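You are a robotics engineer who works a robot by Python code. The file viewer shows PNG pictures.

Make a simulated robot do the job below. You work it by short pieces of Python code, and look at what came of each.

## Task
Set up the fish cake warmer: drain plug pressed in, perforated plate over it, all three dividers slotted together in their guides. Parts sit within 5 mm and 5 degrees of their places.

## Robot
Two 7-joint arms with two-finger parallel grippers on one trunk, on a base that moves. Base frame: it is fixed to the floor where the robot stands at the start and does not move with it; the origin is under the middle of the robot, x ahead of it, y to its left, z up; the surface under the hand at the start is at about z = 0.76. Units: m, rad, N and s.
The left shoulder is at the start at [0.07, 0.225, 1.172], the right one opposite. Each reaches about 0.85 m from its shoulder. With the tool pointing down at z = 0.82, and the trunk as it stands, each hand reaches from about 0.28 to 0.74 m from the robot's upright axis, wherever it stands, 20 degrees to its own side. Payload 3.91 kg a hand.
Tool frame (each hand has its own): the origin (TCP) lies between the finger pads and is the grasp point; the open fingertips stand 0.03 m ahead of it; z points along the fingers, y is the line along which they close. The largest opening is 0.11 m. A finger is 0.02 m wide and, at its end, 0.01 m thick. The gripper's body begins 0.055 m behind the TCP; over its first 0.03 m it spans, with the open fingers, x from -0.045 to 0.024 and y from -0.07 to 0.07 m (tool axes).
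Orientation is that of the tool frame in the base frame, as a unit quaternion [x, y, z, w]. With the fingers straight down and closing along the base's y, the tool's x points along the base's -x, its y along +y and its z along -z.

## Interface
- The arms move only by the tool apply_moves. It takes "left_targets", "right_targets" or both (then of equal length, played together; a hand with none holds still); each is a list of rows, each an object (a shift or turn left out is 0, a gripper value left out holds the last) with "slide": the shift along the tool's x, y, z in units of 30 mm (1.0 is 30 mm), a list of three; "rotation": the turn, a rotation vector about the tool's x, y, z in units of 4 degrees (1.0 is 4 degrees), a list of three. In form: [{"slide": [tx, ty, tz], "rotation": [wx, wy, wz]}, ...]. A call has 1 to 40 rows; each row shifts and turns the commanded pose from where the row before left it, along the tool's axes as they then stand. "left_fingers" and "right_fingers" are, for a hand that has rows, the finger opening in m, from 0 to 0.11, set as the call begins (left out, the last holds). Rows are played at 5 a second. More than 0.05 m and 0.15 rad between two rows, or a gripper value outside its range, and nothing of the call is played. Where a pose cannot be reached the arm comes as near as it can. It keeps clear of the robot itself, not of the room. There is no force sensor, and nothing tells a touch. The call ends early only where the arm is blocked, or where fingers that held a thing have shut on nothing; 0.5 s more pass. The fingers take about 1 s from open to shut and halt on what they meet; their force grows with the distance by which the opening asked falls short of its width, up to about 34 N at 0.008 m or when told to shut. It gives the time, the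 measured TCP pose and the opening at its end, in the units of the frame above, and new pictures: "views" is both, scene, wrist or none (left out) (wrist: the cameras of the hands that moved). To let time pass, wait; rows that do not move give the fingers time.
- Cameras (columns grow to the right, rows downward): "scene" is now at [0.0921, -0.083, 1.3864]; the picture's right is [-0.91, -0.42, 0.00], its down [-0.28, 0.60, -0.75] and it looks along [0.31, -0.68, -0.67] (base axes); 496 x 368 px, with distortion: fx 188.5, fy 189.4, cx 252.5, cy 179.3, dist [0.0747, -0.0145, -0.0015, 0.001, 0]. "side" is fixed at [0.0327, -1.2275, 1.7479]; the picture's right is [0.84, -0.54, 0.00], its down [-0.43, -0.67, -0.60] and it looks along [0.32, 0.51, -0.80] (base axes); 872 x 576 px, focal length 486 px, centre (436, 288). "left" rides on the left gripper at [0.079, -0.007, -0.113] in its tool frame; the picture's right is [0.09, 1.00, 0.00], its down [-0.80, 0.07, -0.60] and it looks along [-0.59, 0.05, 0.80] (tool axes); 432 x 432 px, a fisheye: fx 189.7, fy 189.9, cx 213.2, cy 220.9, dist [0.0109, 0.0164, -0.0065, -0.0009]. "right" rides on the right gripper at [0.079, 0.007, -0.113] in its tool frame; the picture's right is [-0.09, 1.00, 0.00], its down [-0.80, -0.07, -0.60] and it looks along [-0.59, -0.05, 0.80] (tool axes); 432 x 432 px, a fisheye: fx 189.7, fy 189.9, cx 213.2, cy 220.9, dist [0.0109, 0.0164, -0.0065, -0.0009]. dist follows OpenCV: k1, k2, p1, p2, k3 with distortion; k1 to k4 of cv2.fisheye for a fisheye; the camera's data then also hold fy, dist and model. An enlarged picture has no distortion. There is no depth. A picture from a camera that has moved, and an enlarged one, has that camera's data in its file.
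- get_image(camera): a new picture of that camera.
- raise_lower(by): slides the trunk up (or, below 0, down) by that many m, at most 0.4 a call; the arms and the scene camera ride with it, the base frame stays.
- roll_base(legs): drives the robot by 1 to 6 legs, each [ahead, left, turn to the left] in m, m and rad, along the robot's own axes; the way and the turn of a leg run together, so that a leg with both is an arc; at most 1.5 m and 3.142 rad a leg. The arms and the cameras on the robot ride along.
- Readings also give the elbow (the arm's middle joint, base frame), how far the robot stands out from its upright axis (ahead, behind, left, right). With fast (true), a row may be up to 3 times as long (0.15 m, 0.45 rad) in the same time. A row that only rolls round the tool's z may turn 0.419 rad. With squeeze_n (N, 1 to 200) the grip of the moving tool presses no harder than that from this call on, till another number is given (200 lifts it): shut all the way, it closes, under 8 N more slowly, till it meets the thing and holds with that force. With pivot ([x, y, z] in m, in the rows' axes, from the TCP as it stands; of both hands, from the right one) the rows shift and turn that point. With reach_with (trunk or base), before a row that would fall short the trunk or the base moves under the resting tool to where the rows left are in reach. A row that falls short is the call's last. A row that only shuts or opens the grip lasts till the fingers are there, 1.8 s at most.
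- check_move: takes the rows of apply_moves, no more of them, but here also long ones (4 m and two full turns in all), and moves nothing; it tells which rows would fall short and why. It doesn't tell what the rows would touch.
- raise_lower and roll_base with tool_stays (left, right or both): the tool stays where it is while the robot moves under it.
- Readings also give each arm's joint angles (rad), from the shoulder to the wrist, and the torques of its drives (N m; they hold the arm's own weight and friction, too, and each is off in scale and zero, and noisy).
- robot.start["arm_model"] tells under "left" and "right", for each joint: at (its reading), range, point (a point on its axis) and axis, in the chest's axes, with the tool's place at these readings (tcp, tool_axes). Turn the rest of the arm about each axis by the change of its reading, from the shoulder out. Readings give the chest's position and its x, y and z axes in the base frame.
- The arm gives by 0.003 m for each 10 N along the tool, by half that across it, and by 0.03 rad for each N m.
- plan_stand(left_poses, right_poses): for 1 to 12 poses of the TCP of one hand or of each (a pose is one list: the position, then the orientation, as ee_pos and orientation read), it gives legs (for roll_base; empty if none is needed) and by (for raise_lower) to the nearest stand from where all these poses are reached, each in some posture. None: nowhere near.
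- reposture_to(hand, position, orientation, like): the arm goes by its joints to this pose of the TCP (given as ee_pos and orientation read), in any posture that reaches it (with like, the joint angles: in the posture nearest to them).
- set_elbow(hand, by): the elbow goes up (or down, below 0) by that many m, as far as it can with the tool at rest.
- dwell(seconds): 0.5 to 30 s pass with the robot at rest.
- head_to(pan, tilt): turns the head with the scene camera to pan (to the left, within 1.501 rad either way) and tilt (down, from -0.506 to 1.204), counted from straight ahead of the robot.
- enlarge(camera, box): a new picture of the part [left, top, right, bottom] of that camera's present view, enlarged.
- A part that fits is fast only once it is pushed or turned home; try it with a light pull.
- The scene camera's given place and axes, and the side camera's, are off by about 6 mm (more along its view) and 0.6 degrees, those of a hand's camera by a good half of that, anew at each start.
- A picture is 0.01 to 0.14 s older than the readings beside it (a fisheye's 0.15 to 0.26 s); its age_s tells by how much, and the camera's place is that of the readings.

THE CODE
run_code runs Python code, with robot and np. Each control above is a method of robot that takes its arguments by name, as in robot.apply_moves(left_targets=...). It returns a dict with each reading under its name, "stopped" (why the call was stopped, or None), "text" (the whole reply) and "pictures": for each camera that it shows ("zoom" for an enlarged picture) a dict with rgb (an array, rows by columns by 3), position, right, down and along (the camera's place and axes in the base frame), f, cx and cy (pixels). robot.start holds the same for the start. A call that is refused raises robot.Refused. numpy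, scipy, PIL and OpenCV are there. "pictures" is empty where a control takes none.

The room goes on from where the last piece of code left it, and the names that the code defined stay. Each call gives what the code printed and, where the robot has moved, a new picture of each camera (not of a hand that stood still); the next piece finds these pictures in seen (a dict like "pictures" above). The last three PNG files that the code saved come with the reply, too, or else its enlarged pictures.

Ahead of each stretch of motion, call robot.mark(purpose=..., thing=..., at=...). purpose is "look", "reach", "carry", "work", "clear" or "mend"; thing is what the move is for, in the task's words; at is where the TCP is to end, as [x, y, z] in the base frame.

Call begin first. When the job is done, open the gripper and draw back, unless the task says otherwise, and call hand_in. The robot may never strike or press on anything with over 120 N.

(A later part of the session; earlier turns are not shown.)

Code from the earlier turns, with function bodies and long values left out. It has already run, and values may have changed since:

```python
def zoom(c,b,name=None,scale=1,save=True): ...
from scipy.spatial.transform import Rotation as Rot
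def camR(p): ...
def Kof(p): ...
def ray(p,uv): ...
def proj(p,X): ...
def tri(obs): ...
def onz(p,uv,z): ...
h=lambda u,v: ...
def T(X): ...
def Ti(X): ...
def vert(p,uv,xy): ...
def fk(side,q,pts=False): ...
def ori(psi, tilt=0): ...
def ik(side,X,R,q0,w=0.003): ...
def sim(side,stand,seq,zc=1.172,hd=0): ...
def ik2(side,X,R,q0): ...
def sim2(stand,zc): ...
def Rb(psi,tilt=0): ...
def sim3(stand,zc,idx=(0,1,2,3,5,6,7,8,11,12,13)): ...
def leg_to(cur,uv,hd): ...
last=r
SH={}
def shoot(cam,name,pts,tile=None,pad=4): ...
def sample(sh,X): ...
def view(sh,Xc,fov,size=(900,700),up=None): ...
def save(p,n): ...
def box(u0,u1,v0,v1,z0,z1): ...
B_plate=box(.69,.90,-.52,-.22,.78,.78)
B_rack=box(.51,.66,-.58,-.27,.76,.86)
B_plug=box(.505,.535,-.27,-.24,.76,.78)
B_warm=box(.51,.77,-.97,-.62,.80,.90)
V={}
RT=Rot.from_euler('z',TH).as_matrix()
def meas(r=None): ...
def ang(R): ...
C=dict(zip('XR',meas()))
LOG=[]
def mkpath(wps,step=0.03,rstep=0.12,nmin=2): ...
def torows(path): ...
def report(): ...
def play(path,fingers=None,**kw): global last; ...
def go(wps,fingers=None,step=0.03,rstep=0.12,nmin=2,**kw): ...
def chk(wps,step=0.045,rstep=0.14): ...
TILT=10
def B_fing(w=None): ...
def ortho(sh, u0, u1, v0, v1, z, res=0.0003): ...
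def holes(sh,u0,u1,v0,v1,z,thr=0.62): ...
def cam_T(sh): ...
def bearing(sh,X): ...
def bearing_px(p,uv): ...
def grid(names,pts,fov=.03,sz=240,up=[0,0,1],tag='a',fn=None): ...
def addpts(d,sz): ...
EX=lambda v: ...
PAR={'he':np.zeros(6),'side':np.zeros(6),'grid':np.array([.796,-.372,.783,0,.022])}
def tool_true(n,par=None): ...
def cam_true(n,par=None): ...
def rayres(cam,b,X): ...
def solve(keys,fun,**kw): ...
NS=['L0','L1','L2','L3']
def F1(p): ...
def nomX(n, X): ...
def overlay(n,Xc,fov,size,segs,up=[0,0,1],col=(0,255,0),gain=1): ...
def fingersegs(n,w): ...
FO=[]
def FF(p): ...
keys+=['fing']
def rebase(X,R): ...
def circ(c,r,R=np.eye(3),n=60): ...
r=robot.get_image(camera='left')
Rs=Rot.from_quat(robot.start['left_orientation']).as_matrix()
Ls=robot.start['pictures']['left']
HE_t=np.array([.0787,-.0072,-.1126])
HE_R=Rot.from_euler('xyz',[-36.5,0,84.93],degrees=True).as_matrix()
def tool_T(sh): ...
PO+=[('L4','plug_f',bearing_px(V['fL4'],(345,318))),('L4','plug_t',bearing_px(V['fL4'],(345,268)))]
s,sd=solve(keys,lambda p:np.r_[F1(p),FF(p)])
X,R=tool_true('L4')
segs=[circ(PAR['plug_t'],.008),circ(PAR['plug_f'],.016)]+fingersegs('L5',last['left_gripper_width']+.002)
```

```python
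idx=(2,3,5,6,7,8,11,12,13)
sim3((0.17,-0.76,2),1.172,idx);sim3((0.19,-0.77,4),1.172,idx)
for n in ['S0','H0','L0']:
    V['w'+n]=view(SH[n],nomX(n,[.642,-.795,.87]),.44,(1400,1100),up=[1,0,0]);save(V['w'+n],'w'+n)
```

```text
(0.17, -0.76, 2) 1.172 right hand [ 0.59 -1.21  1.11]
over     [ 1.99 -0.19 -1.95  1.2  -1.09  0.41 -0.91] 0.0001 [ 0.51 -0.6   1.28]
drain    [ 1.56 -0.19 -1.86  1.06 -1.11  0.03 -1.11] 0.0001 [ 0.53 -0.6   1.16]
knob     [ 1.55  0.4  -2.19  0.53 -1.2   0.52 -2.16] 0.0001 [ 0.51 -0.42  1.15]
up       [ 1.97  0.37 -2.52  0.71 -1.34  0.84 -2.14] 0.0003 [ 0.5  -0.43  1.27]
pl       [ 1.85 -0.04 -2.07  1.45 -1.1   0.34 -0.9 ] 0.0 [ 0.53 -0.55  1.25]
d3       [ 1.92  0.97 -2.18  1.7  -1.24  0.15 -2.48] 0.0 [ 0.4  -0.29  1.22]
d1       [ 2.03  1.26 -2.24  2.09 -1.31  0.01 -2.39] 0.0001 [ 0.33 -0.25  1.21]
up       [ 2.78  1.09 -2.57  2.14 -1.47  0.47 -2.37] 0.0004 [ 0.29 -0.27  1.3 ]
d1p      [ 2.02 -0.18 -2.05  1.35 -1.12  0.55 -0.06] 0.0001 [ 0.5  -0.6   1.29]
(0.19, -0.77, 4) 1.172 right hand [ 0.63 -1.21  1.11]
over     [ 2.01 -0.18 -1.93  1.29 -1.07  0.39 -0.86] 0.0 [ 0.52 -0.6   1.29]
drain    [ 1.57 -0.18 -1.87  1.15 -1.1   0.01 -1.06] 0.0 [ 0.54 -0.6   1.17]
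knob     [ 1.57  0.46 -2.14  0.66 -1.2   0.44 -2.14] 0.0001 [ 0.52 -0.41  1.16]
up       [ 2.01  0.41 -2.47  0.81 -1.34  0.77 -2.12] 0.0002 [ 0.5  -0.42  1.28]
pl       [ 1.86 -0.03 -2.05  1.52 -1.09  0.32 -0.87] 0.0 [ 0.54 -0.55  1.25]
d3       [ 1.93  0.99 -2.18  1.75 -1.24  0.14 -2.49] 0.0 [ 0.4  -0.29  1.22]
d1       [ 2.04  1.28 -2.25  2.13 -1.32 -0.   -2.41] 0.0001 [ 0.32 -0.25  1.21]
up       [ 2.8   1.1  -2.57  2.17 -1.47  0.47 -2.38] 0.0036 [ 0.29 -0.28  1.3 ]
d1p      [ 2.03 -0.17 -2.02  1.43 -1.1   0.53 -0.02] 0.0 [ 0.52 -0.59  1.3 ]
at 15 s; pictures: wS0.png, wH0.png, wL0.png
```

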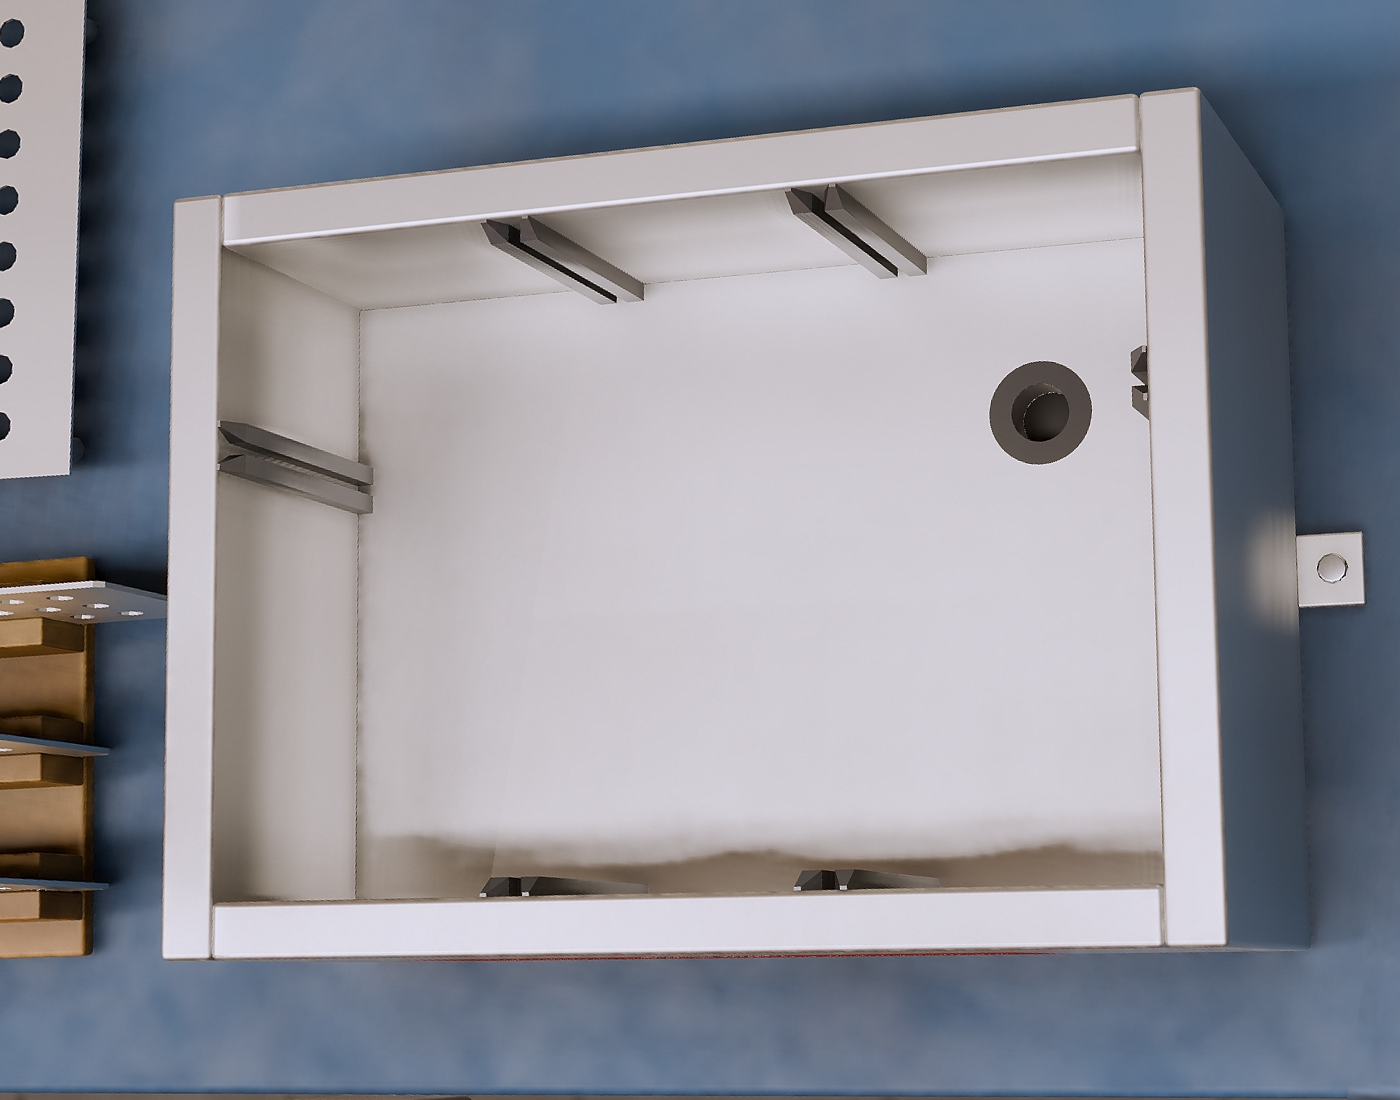

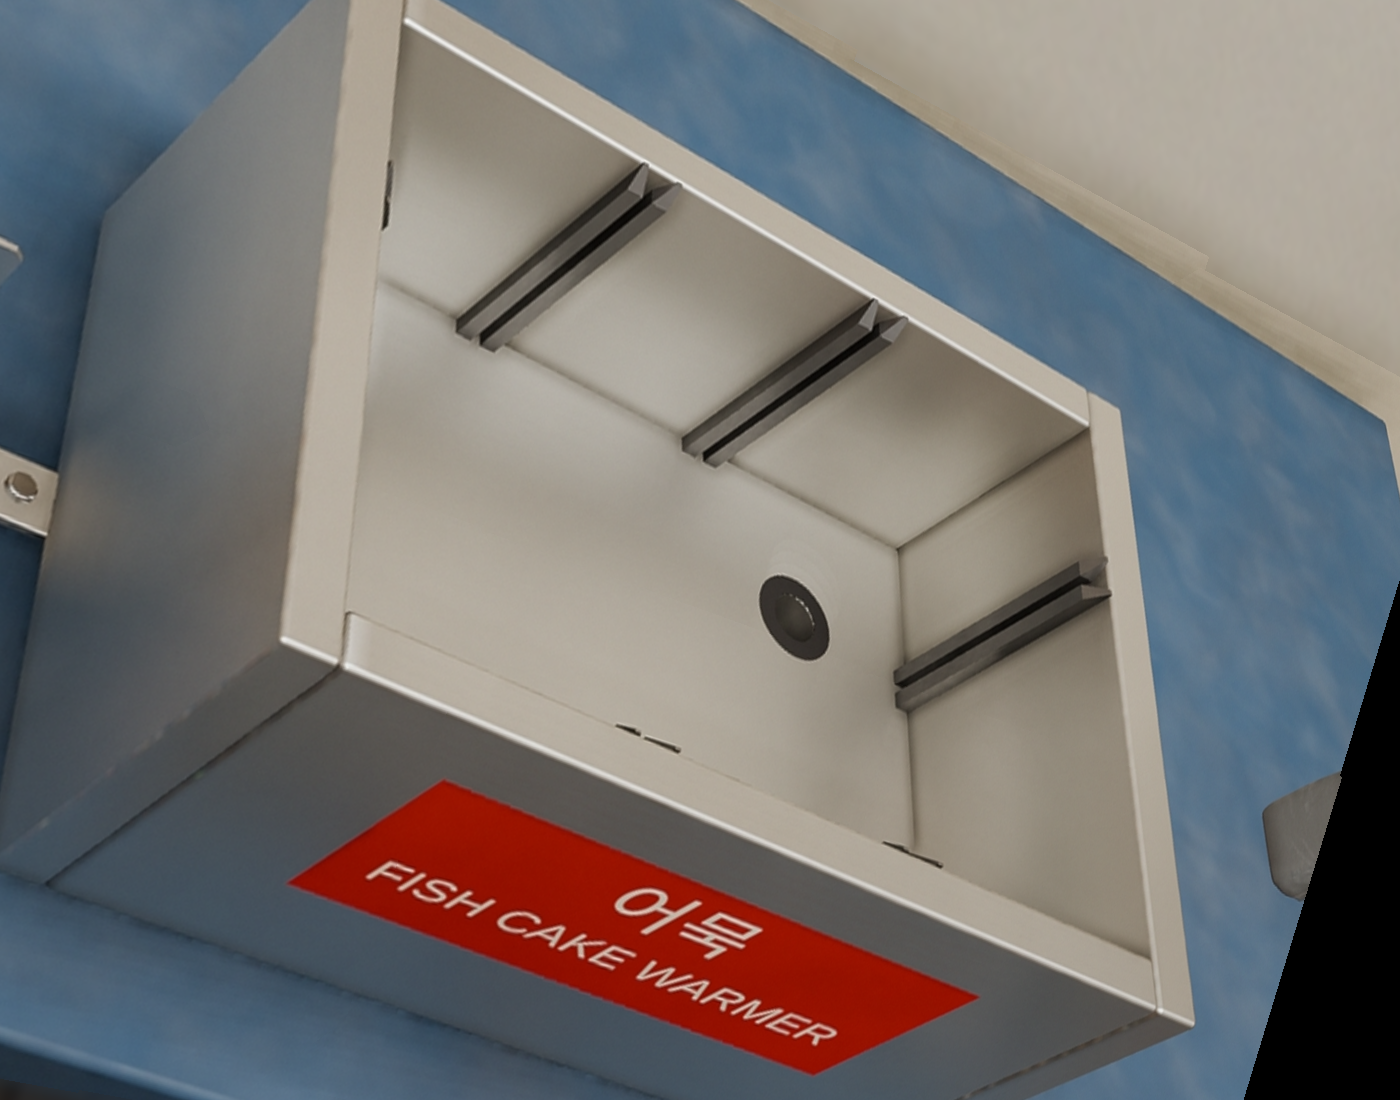

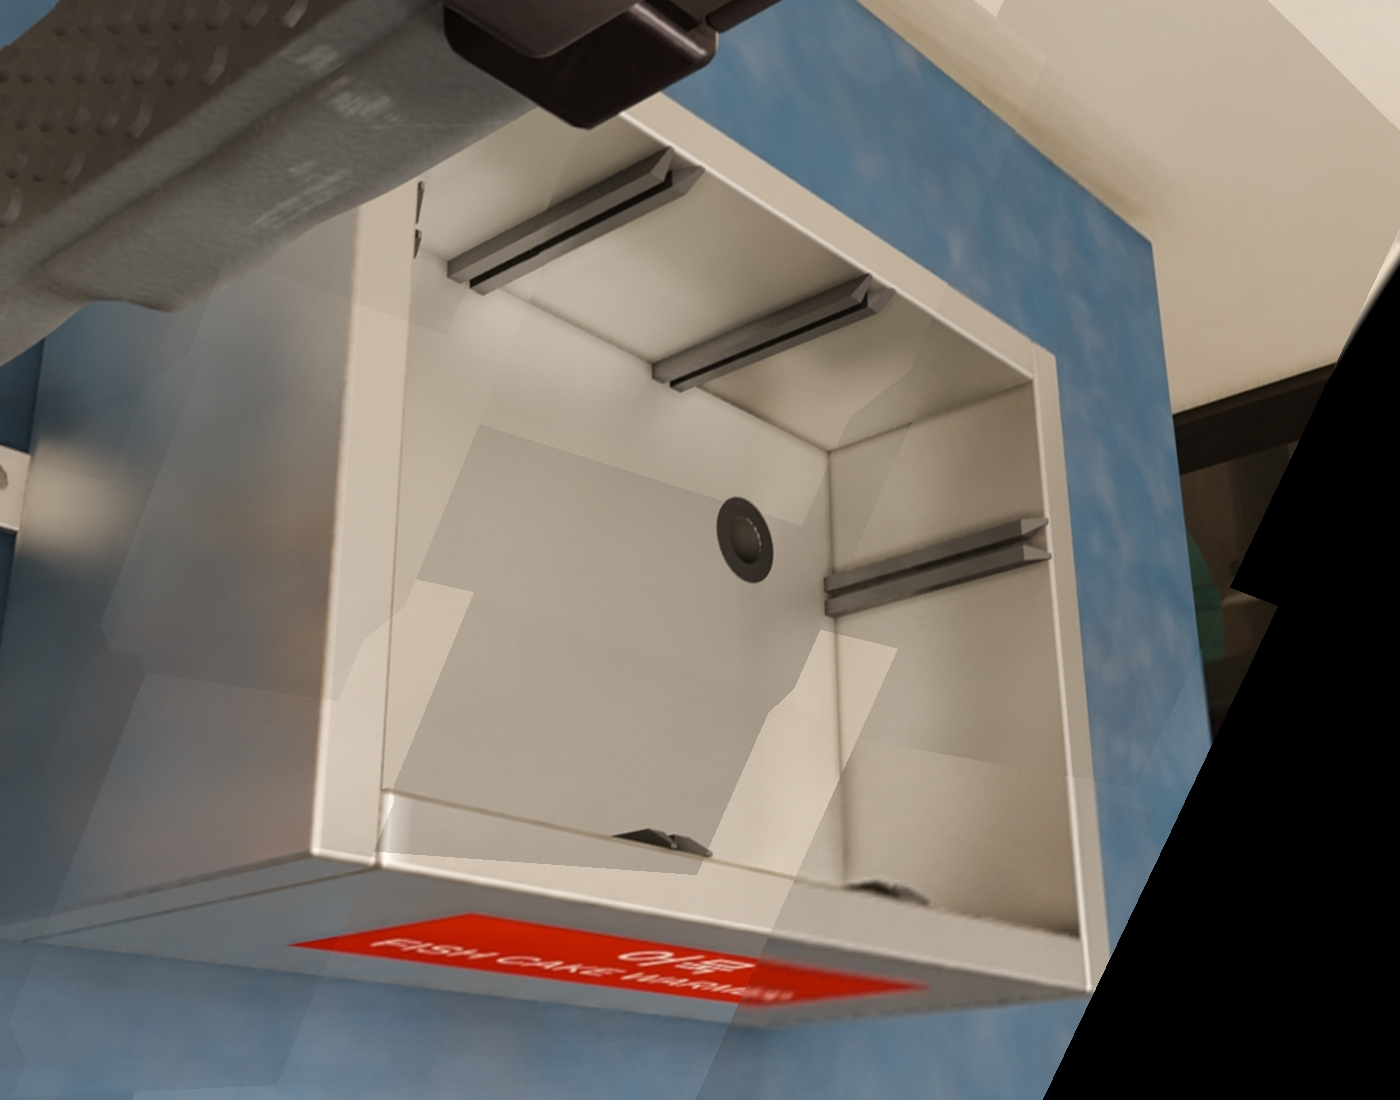

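```python
PAR['wp']=np.array([.642,-.795,.81,.008])
WN=['A','B','H','Hg','ag','bg','go','gi','gp','da','db']
PAR['wd']=np.array([.104,.149,.1,.099,.041,.05,.008,.002,.006,.05,-.095])
def Wpt(e,p=None):
    p=p or PAR;l=np.array(eval(e,{},dict(zip(WN,p['wd']))),float) if isinstance(e,str) else np.asarray(e,float)
    return p['wp'][:3]+l@EX([0,0,p['wp'][3]]).T
def Wloc(X): return (np.asarray(X)-PAR['wp'][:3])@EX([0,0,PAR['wp'][3]])
WO=[]
def addw(n,p,d):
    for e,uv in d.items(): WO.append((n,e,bearing_px(p,uv)))
addw('S0',V['wS0'],{'da,db,0':(1040.5,412.5),'A,B,0':(360,310),'A-gp,bg-go,0':(643,300),'A,bg-go,0':(644,284),'A-gp,bg-gi,0':(626,302),'A-gp,bg+gi,0':(616,303),'A-gp,bg+go,0':(599,304),
'A-gp,-bg-go,0':(927,274),'A,-bg-go,0':(926,257),'A-gp,-bg-gi,0':(908,276),'A-gp,-bg+gi,0':(897,277),'A-gp,-bg+go,0':(879,279),
'ag+go,B-gp,0':(373,468),'ag-go,B-gp,0':(372,513),'ag-go,B,0':(358,514),'ag+gi,B-gp,0':(373,486),'ag-gi,B-gp,0':(373,496),
'A,-bg-go,Hg':(836,183),'A,-bg+go,Hg':(785,188),'A,bg-go,Hg':(528,216),'A,bg+go,Hg':(481,221),
'-A,bg+go,Hg':(479,897),'-A,bg-go,Hg':(528,896),'-A,-bg+go,Hg':(793,891),'-A,-bg-go,Hg':(847,890),
'ag+go,B,Hg':(219,421),'ag-go,B,Hg':(218,469),'ag+go,-B,Hg':(1147,346),'ag-go,-B,Hg':(1148,399),
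'A,B,H':(222,247),'A,-B,H':(1141,151),'-A,B,H':(212,903),'-A,-B,H':(1163,885)})
addw('H0',V['wH0'],{'da,db,0':(794.5,617.5),'A,-B,0':(898,548),'A-gp,bg+go,0':(456,331),'A-gp,bg-go,0':(494,352),'A-gp,-bg+go,0':(682,450),'A-gp,-bg-go,0':(716,468),'ag+go,-B+gp,0':(895,671),'ag-go,-B+gp,0':(896,709),'A,-B,H':(1089,428),'A,B,H':(404,21),'-A,B,H':(346,611),'-A,-B,H':(1152,959)})
addw('L0',V['wL0'],{'da,db,0':(745,540),'A,-B,0':(829,451),'A-gp,bg+go,0':(447,277),'A-gp,bg-go,0':(483,295),'A-gp,-bg+go,0':(652,378),'A-gp,-bg-go,0':(681,392),'ag+go,-B+gp,0':(824,578),'ag-go,-B+gp,0':(825,615),'A,-B,H':(1034,380),'-A,B,H':(383,789),'-A,-B,H':(1081,938)})
def FW(p):
    cams={n:cam_true(n,p) for n in set(o[0] for o in WO)}
    return np.concatenate([rayres(cams[n],b,Wpt(e,p)).ravel()/.0004 for n,e,b in WO])
keys+=['wp','wd']
s,sd=solve(keys,lambda p:np.r_[F1(p),FF(p),FW(p)]);print(s.cost*2,np.abs(FW(PAR)*.4).max(),(FW(PAR)*.4).std())
for k in ['he','side','grid','wp']: print(k,(PAR[k]*1e3).round(2),(sd[k]*1e3).round(2))
print(dict(zip(WN,(PAR['wd']*1e3).round(2).tolist())),Wpt('da,db,0'))
robot.mark(purpose='carry',thing='drain plug',at=Ti(Wpt('da,db,0.036')).tolist())
rebase(*tool_true('L5'))
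go([(C['X']+[0,0,.05],135,TILT),([.515,-.30,.935],135,TILT),([.51,-.47,.99],135,TILT)],step=.04)
```

```text
132.40467854521108 0.49332272341887085 0.19908662649993675
he [-1.52  0.54  3.59  1.98  0.28  4.12] [0.34 0.28 0.49 1.13 1.15 2.12]
side [0.73 2.41 0.19 2.09 1.9  0.27] [1.93 2.02 2.15 0.83 0.77 2.18]
grid [ 793.5  -370.17  785.23   -3.4    22.05] [0.77 0.72 0.65 2.21 0.05]
wp [ 639.12 -795.57  810.1     9.42] [1.18 1.19 0.68 2.22]
{'A': 105.5, 'B': 150.28, 'H': 98.85, 'Hg': 99.73, 'ag': 40.11, 'bg': 50.18, 'go': 8.04, 'gi': 1.84, 'gp': 5.93, 'da': 50.17, 'db': -95.18} [ 0.6902 -0.8903  0.8101]
t 17.5 stop None | X [ 0.507  -0.4709  0.9895] ang [134.81  10.09  -0.45] w 0.0142 | err mm [-3.  -0.9 -0.5] deg [ 0.25 -0.38 -0.11]
   q [2.037, 0.005, -1.869, 1.515, -1.161, 0.354, -0.808] tau [15.66, 3.89, 7.89, -3.4, 0.42, -0.17, 0.07] chest z 1.1713
at 17 s; pictures: scene, left, side
```

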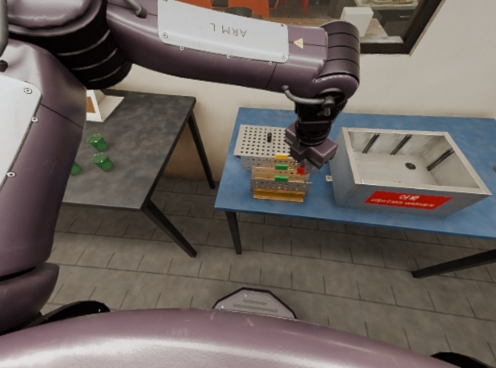

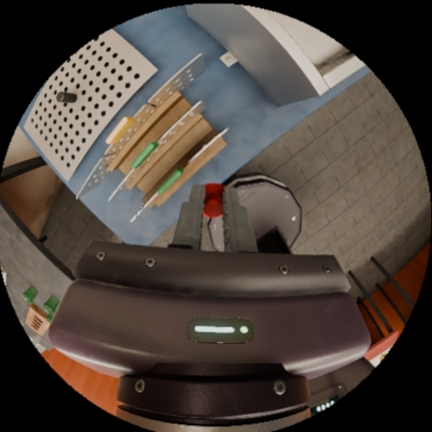

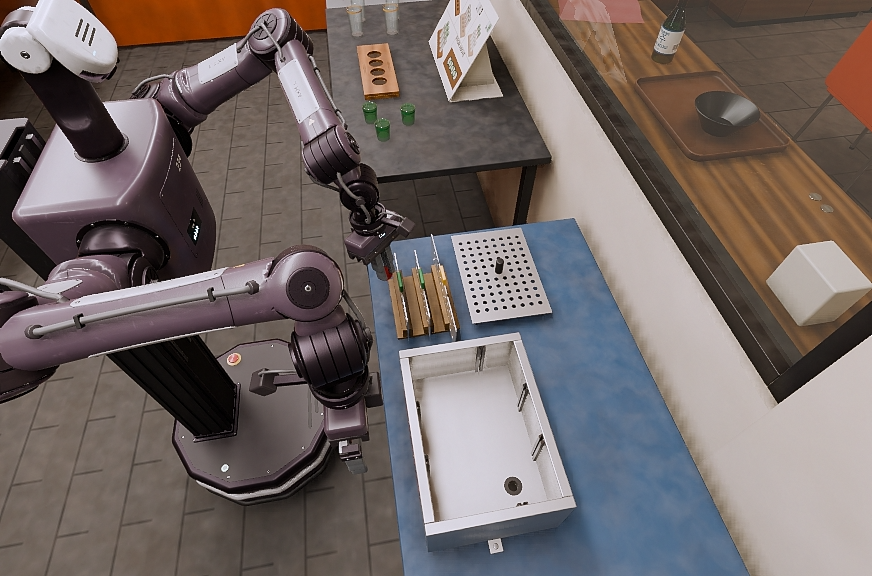

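```python
def B_held(d=.022):
    X,R=meas();c=X+R@[-.003,0,.032];return box(c[0]-d,c[0]+d,c[1]-d,c[1]+d,c[2]-d,c[2]+d)
shoot('left','L6',[B_plate,B_rack,B_held()],tile=(60,60));shoot('side','S6',[B_held()]);shoot('scene','H6',[B_held(),B_plate]);shoot('right','R6',[B_held()],tile=(40,40))
lg=leg_to(last['robot x, y, heading'],(0.175,-0.755),3);print(lg)
last=robot.roll_base(legs=[lg]);print(last['text'])
rebase(*meas());report()
shoot('left','L7',[B_warm,B_held()],tile=(60,60));shoot('side','S7',[B_held(),B_warm]);shoot('scene','H7',[B_held(),B_warm,B_plate,B_rack]);shoot('right','R7',[B_held(),B_warm],tile=(45,45))
ims=[]
for n,tn in [('L7','L7'),('S7','L7'),('H7','L7'),('R7','L7'),('R6','L6'),('H6','L6')]:
    X,R=tool_true(tn);V['h'+n]=view(SH[n],nomX(n,X+R@[-.003,0,.03]),.06,(460,460),up=[0,0,1]);ims.append(np.clip(V['h'+n]['rgb']*1.3,0,255).astype(np.uint8))
save(np.vstack([np.hstack(ims[i:i+3]) for i in (0,3)]),'a')
```

```text
[0.1324058293356937, -0.3806520722505357, 0.03993414960113412]
t: 20.3
left_ee_pos: [0.2831, -1.0147, 0.9895]
left_orientation: [0.835, -0.542, 0.077, 0.046]
left_gripper_width: 0.0142
left_joint angles: [2.037, 0.009, -1.869, 1.518, -1.161, 0.354, -0.808]
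left_joint torques: [15.64, 3.17, 7.44, -3.66, 0.32, 0.02, 0.14]
left_elbow: [0.2604, -0.684, 1.3004]
right_ee_pos: [0.0917, -1.3357, 1.1117]
right_orientation: [0.174, 0.985, 0.0, -0.001]
right_gripper_width: 0.1101
right_joint angles: [-0.075, 2.288, 0.112, 1.703, -1.468, 0.707, 1.812]
right_joint torques: [9.35, 10.31, 5.85, -3.82, 0.02, -0.13, 0.04]
right_elbow: [-0.1817, -1.219, 1.3677]
trunk travel left (down, up): [-0.667, 0.273]
robot x, y, heading: [-0.1294, -0.7628, -0.35]
stands out: [0.542, 0.265, 0.284, 0.534]
chest position: [-0.1254, -0.7645, 1.1713]
chest axes: [[0.9394, -0.3429, -0.0035], [0.3429, 0.9394, 0.0009], [0.003, -0.0021, 1.0]]
head pan, tilt: [0.099, 0.949]
t 20.3 stop None | X [ 0.6571 -0.8234  0.9895] ang [136.99  10.29  -0.39] w 0.0142 | err mm [0. 0. 0.] deg [0. 0. 0.]
   q [2.037, 0.009, -1.869, 1.518, -1.161, 0.354, -0.808] tau [15.64, 3.17, 7.44, -3.66, 0.32, 0.02, 0.14] chest z 1.1713
at 20 s; pictures: scene, right, left, side, a.png
```

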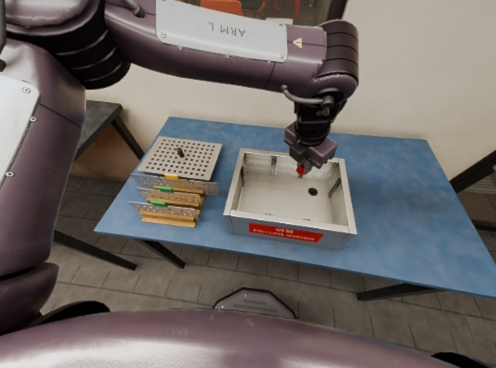

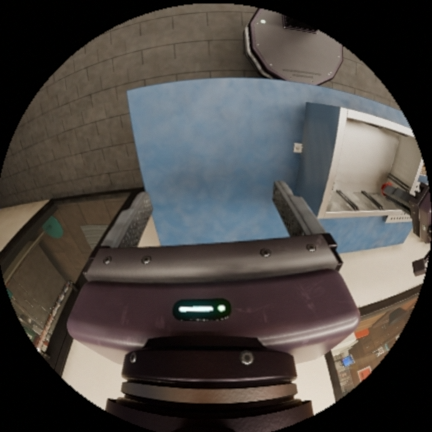

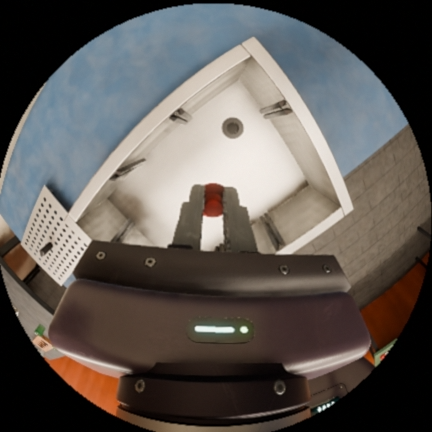

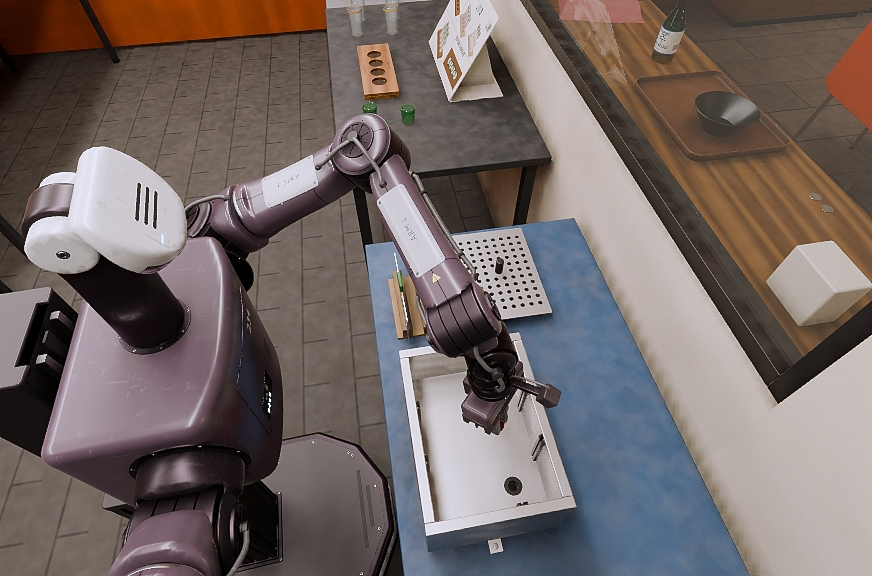

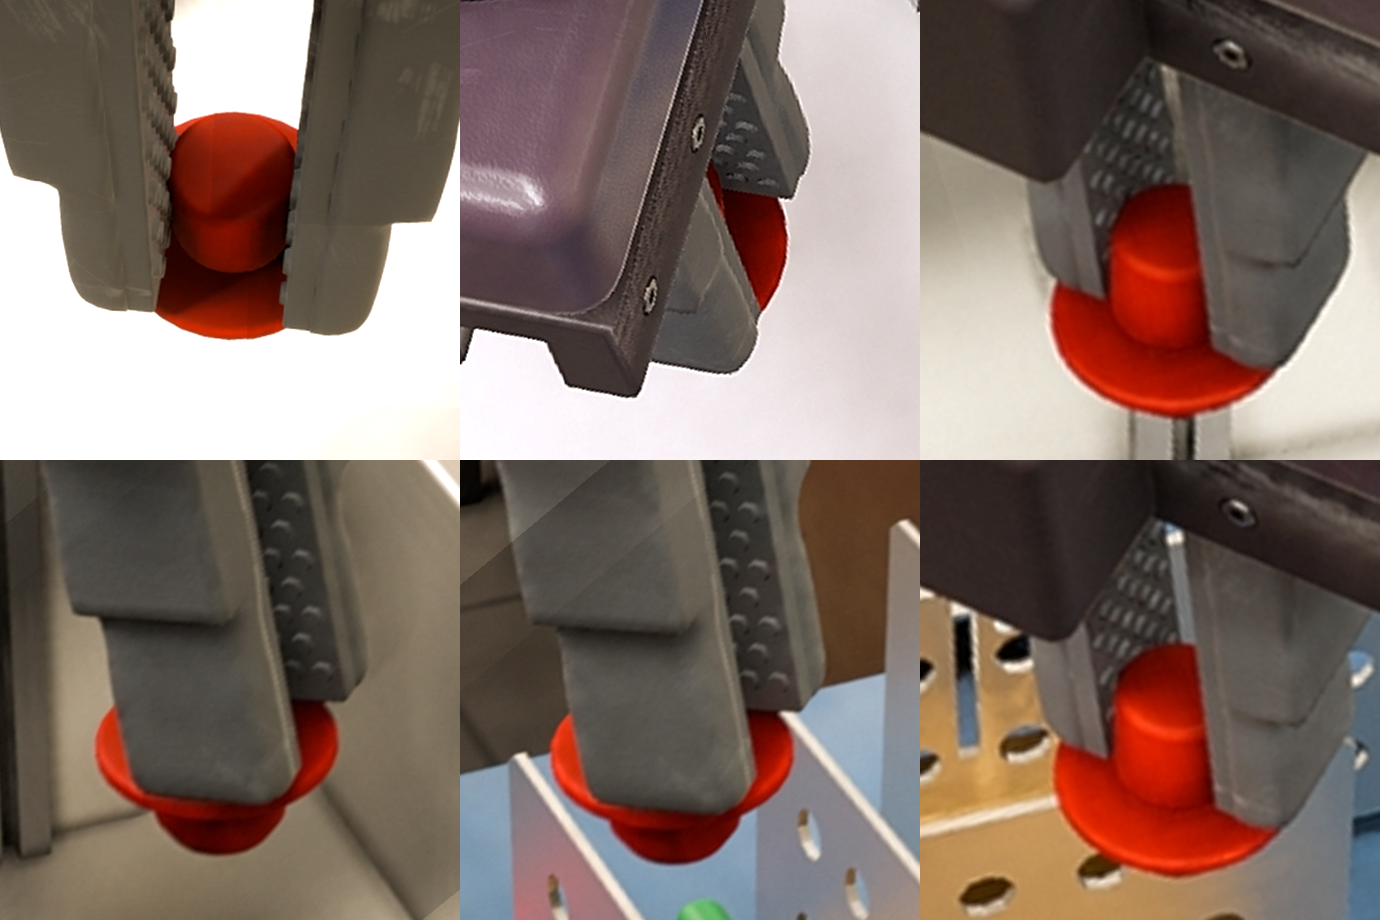

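```python
def hitbox(o,X,c,R,lo,hi,eps=0.0007):
    a=(o-c)@R;b=(X-c)@R;d=b-a;L=np.linalg.norm(d,axis=1);d=np.where(np.abs(d)<1e-12,1e-12,d)
    t1=(np.array(lo)-a)/d;t2=(np.array(hi)-a)/d;tn=np.minimum(t1,t2).max(1);tf=np.maximum(t1,t2).min(1)
    return (tn<tf)&(tn<1-eps/L)&(tf>0)
def occ_tool(tn,w):
    X,R=tool_true(tn);h_=w/2
    return [(X,R,[-.025,-.057,-.2],[.025,.057,-.052]),(X,R,[-.047,-.035,-.2],[0,.035,-.054]),(X,R,[-.012,h_-.001,-.06],[.012,h_+.02,.031]),(X,R,[-.012,-h_-.02,-.06],[.012,-h_+.001,.031])]
def occ_warm():
    d=dict(zip(WN,PAR['wd']));A,B=d['A'],d['B'];c=PAR['wp'][:3];R=EX([0,0,PAR['wp'][3]]);t=.018;H=.1
    return [(c,R,[A,-B-t,-.05],[A+t,B+t,H]),(c,R,[-A-t,-B-t,-.05],[-A,B+t,H]),(c,R,[-A-t,B,-.05],[A+t,B+t,H]),(c,R,[-A-t,-B-t,-.05],[A+t,-B,H])]
def visible(n,X,occ):
    o,R=cam_true(n);v=np.ones(len(X),bool)
    for b in occ: v&=~hitbox(o,X,*b)
    d=(X-o)@R;v&=d[:,2]/np.linalg.norm(d,axis=1)>np.cos(np.radians(61))
    return v
def findedges(n,X,Tn,Dk,rng=.002,thr=12,ch=None):
    """X points, Tn tangents, Dk direction of the darker side (0: any). gives idx, bearings, normals"""
    o,R=cam_true(n);vd=X-o;vd/=np.linalg.norm(vd,axis=1,keepdims=True);N=np.cross(Tn,vd);nn=np.linalg.norm(N,axis=1);N/=nn[:,None]
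    sg=np.sign((N*Dk).sum(1));N=np.where(sg[:,None]<0,-N,N)
    ds=0.0001;s=np.arange(-rng-.0006,rng+.00061,ds);pr=0
    for k in (-.0006,0,.0006):
        G=X[:,None]+s[None,:,None]*N[:,None]+k*Tn[:,None];pr=pr+sample(SH[n],nomX(n,G)@RT.T).astype(float)/3
    from scipy.ndimage import gaussian_filter1d
    g3=gaussian_filter1d(pr,1.8,axis=1,order=1)*4.5
    g=-(g3.mean(2) if ch is None else g3@np.array(ch,float));g=np.where(sg[:,None]==0,np.linalg.norm(g3,axis=2)/1.7,g)
    g[:,:5]=0;g[:,-5:]=0;k=g.argmax(1);i=np.arange(len(X));ok=(g[i,k]>thr)&(k>5)&(k<len(s)-6)&(nn>.12)
    k=np.clip(k,1,len(s)-2);den=g[i,k-1]-2*g[i,k]+g[i,k+1];off=s[k]+ds*.5*(g[i,k-1]-g[i,k+1])/np.where(den==0,-1,den)
    Xe=X+off[:,None]*N;b=(Xe-o)@R;b/=np.linalg.norm(b,axis=1,keepdims=True)
    return np.where(ok)[0],b[ok],N[ok]
def edgeres(cam,b,N,X):
    o,R=cam;d=b@R.T;w=X-o;return ((w-d*(w*d).sum(1,keepdims=True))*N).sum(1)
def warm_edges(n,zmin=0.003,drain=True):
    d=dict(zip(WN,PAR['wd']));A,B,ag,bg,go_,gp=[d[k] for k in ('A','B','ag','bg','go','gp')];o=Wloc(cam_true(n)[0]);E=[]
    if drain:
        for a in np.linspace(0,2*np.pi,40,endpoint=False):
            r=np.array([np.cos(a),np.sin(a),0]);E.append((np.array([d['da'],d['db'],0])+.017*r,[-r[1],r[0],0],-r))
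    ez=np.array([0,0,1.])
    for c,nin in [((A,bg),(-1,0)),((A,-bg),(-1,0)),((-A,bg),(1,0)),((-A,-bg),(1,0)),((ag,B),(0,-1)),((ag,-B),(0,1))]:
        c=np.r_[c,0];nin=np.r_[nin,0.];t=np.cross(ez,nin)
        if (o-c)@nin<gp+.002: continue
        for sg in (-1,1):
            sidevis=((o-c)@t)*sg>go_
            for z in np.arange(zmin,.086,.005): E.append((c+sg*go_*t+nin*(0.00002 if sidevis else gp)+ez*z,ez,-sg*t+(nin if sidevis else -nin)*.01))
            if zmin<.01:
                for q in (.004,.005,.006): E.append((c+sg*q*t+nin*gp,t,ez-nin))
    # outer rim against the table (edge radius about 1.5 mm)
    for c,nout,L in [((A+.018,0),(1,0),B+.012),((-A-.018,0),(-1,0),B+.012),((0,B+.018),(0,1),A+.012),((0,-B-.018),(0,-1),A+.012)]:
        c=np.r_[c,.1];nout=np.r_[nout,0.];t=np.cross(ez,nout)
        if (o-c)@nout>-.002: continue
        w=c-o;w-=t*(w@t);w/=np.linalg.norm(w);m=np.cross(t,w);m*=np.sign(m@(nout+ez));rr=.0015
        for q in np.arange(-L,L,.01): E.append((c-rr*(nout+ez)+rr*m+q*t,t,nout+ez))
    return [np.array([e[i] for e in E],float) for i in range(3)]
EO={}
def locate(n,occ,rngs=(.005,.002,.001),sp=.003,sr=.006,zmin=.003,drain=True,show=None):
    PAR.setdefault('n'+n,np.zeros(6));RW=EX([0,0,PAR['wp'][3]])
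    for rng in rngs:
        Lp,Tn,Dk=warm_edges(n,zmin,drain);X=Wpt(Lp);Xv=X+np.where(Lp[:,2:]>.095,[0,0,.002],0)
        v=visible(n,Xv,occ+occ_warm())&visible(n,Xv-np.where((Lp[:,2:]<.09)&(Lp[:,2:]>.004),[0,0,.004],0),occ+occ_warm())
        Lp,Tn,Dk=Lp[v],Tn[v]@RW.T,Dk[v]@RW.T
        i,b,N=findedges(n,Wpt(Lp),Tn,Dk,rng,ch=[.7,.3,0]);Lp=Lp[i];X=Wpt(Lp)
        s,sd=solve(['n'+n],lambda p:np.r_[edgeres(cam_true(n,p),b,N,X)/(rng/4),p['n'+n]/np.r_[[sp]*3,[sr]*3]],loss='cauchy')
    EO[n]=(Lp,b,N);e=edgeres(cam_true(n),b,N,X)
    print(n,'edges',len(e),'of',v.sum(),'rms mm',round(e.std()*1e3,2),'med',round(np.median(abs(e))*1e3,2),'corr',(PAR['n'+n]*1e3).round(1),'sd',(sd['n'+n]*1e3).round(2))
    if show:
        p=overlay(n,X.mean(0),.42,(1200,1000),[[x] for x in X],up=[1,0,0]);save(p['ov'],show)
locate('L7',occ_tool('L7',.014),show='a')
PAR['nH7']=PAR['nH0'].copy();locate('H7',occ_tool('L7',.014),sp=.01,sr=.02,show='b')
```

```text
L7 edges 264 of 296 rms mm 0.19 med 0.07 corr [-2.3 -4.2  0.7  7.1 -0.6 -1.5] sd [0.15 0.14 0.13 1.01 1.   0.2 ]
H7 edges 189 of 244 rms mm 0.15 med 0.07 corr [ 8.1 -1.4  2.4 -0.9  1.7  7.8] sd [0.71 0.44 0.44 0.63 1.24 0.43]
at 20 s; pictures: a.png, b.png
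```

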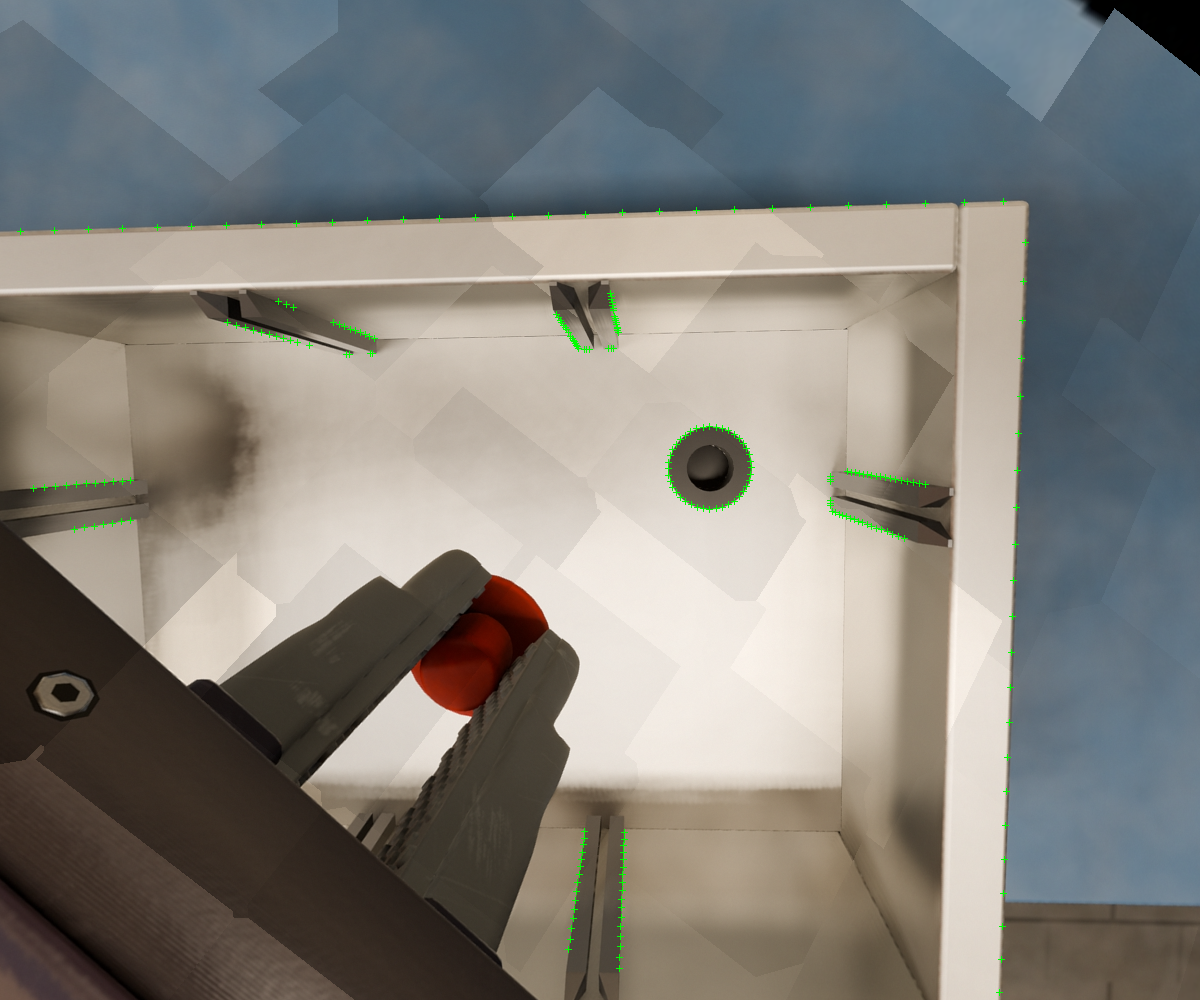

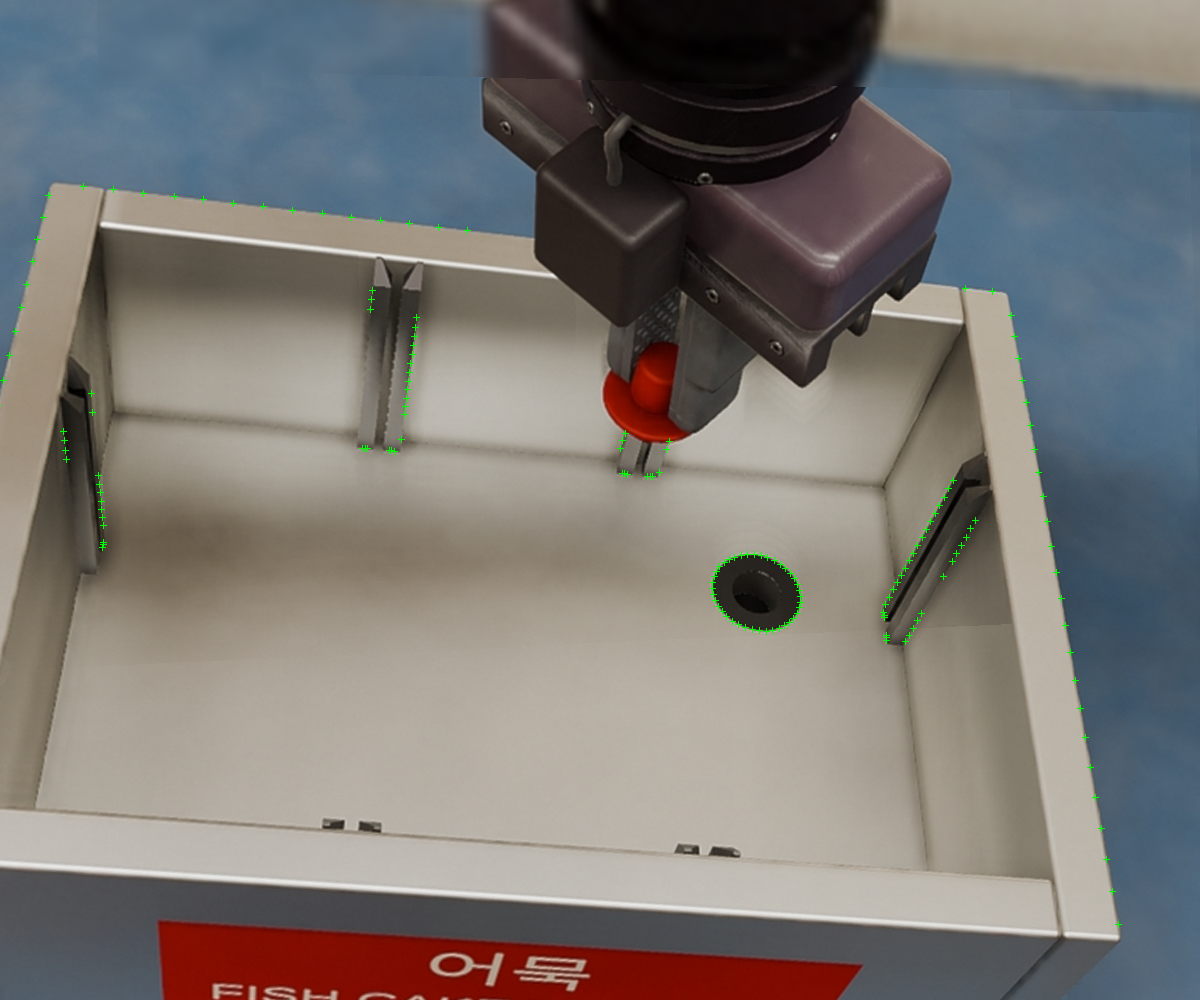

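```python
PAR['wd'][:]=[.105,.150,.1,.1,.040,.050,.008,.00185,.006,.050,-.095]
locate('S0',[],rngs=(.002,.001)) if False else None
locate('L7',occ_tool('L7',.014),rngs=(.002,.001))
X5,R5=tool_true('L5');axp=R5.T@[0,0,1.]
X,R=tool_true('L7');pt=np.array([.0002,.0,.0160]);PAR['plugin']=pt-axp*.0175
def fit_plug(n):
    X,R=tool_true(n);ex=np.cross([0,1,0],axp);ex/=np.linalg.norm(ex);ey=np.cross(axp,ex)
    if ex[0]<0: ex=-ex
    a=np.radians(np.linspace(-26,26,27));r=np.outer(np.cos(a),ex)+np.outer(np.sin(a),ey);t=np.cross(axp,r);p0=PAR['plugin'].copy()
    i,b,N=findedges(n,X+(p0+.016*r)@R.T,t@R.T,-r@R.T,.002,ch=[-.3,1,0])
    s,sd=solve(['plugin'],lambda p:np.r_[edgeres(cam_true(n),b,N,X+(p['plugin']+.016*r[i])@R.T)/.0001,(p['plugin']-p0)/[.002,.0005,.0002]],loss='cauchy')
    print('flange centre in tool',PAR['plugin']*1e3,len(i),s.cost)
fit_plug('L7')
rebase(X,R)
Rp=ori(135.5,TILT);Rp=Rot.align_vectors([[0,0,1]],[Rp@axp])[0].as_matrix()@Rp
DR=Wpt('da,db,0')
def plugtcp(hh): return DR+[0,0,hh+.0015]-Rp@PAR['plugin']   # hh: gap under the flange
print(plugtcp(0))
go([(plugtcp(.085)+[-.006,.008,0],135.5,Rp),(plugtcp(.022),135.5,Rp)],step=.03)
shoot('left','L8',[B_warm,B_held()],tile=(66,66));PAR['nL8']=PAR['nL7']*[1,1,1,0,0,0]
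locate('L8',occ_tool('L8',.014),drain=False,show='a');fit_plug('L8')
X,R=tool_true('L8');print('flange - drain mm',(X+R@PAR['plugin']-DR)*1e3,'axis',R@axp)
shoot('scene','H8',[B_warm]);shoot('side','S8',[box(.6,.77,-.97,-.8,.81,.95)])
save(np.hstack([view(SH[n],DR+[0,0,.05],.17,(700,700),up=[0,0,1])['rgb'] for n in ('H8','S8')]),'b')
```

```text
L7 edges 263 of 294 rms mm 0.19 med 0.04 corr [-2.5 -3.7 -0.2  5.6 -0.5 -1.3] sd [0.12 0.11 0.11 0.71 0.79 0.19]
flange centre in tool [-2.8466 -0.1633 33.232 ] 0 0.0
[ 0.688  -0.8879  0.8448]
t 22.5 stop None | X [ 0.6884 -0.8856  0.8652] ang [135.49  10.02   0.75] w 0.0142 | err mm [ 0.4  2.3 -1.6] deg [-0.15  0.15 -0.14]
   q [1.773, -0.269, -2.046, 1.131, -1.002, 0.3, -0.911] tau [17.79, 2.61, 6.47, -3.3, 0.45, -0.07, 0.08] chest z 1.1705
L8 edges 121 of 141 rms mm 0.35 med 0.1 corr [-2.3 -1.2 -0.6  0.5 -2.7 -1.6] sd [0.07 0.07 0.19 2.21 1.54 0.75]
flange centre in tool [-2.8466 -0.1633 33.232 ] 0 0.0
flange - drain mm [-1.001   1.2819 22.9122] axis [-0.001   0.0021  1.    ]
at 23 s; pictures: scene, left, side, a.png, b.png
```

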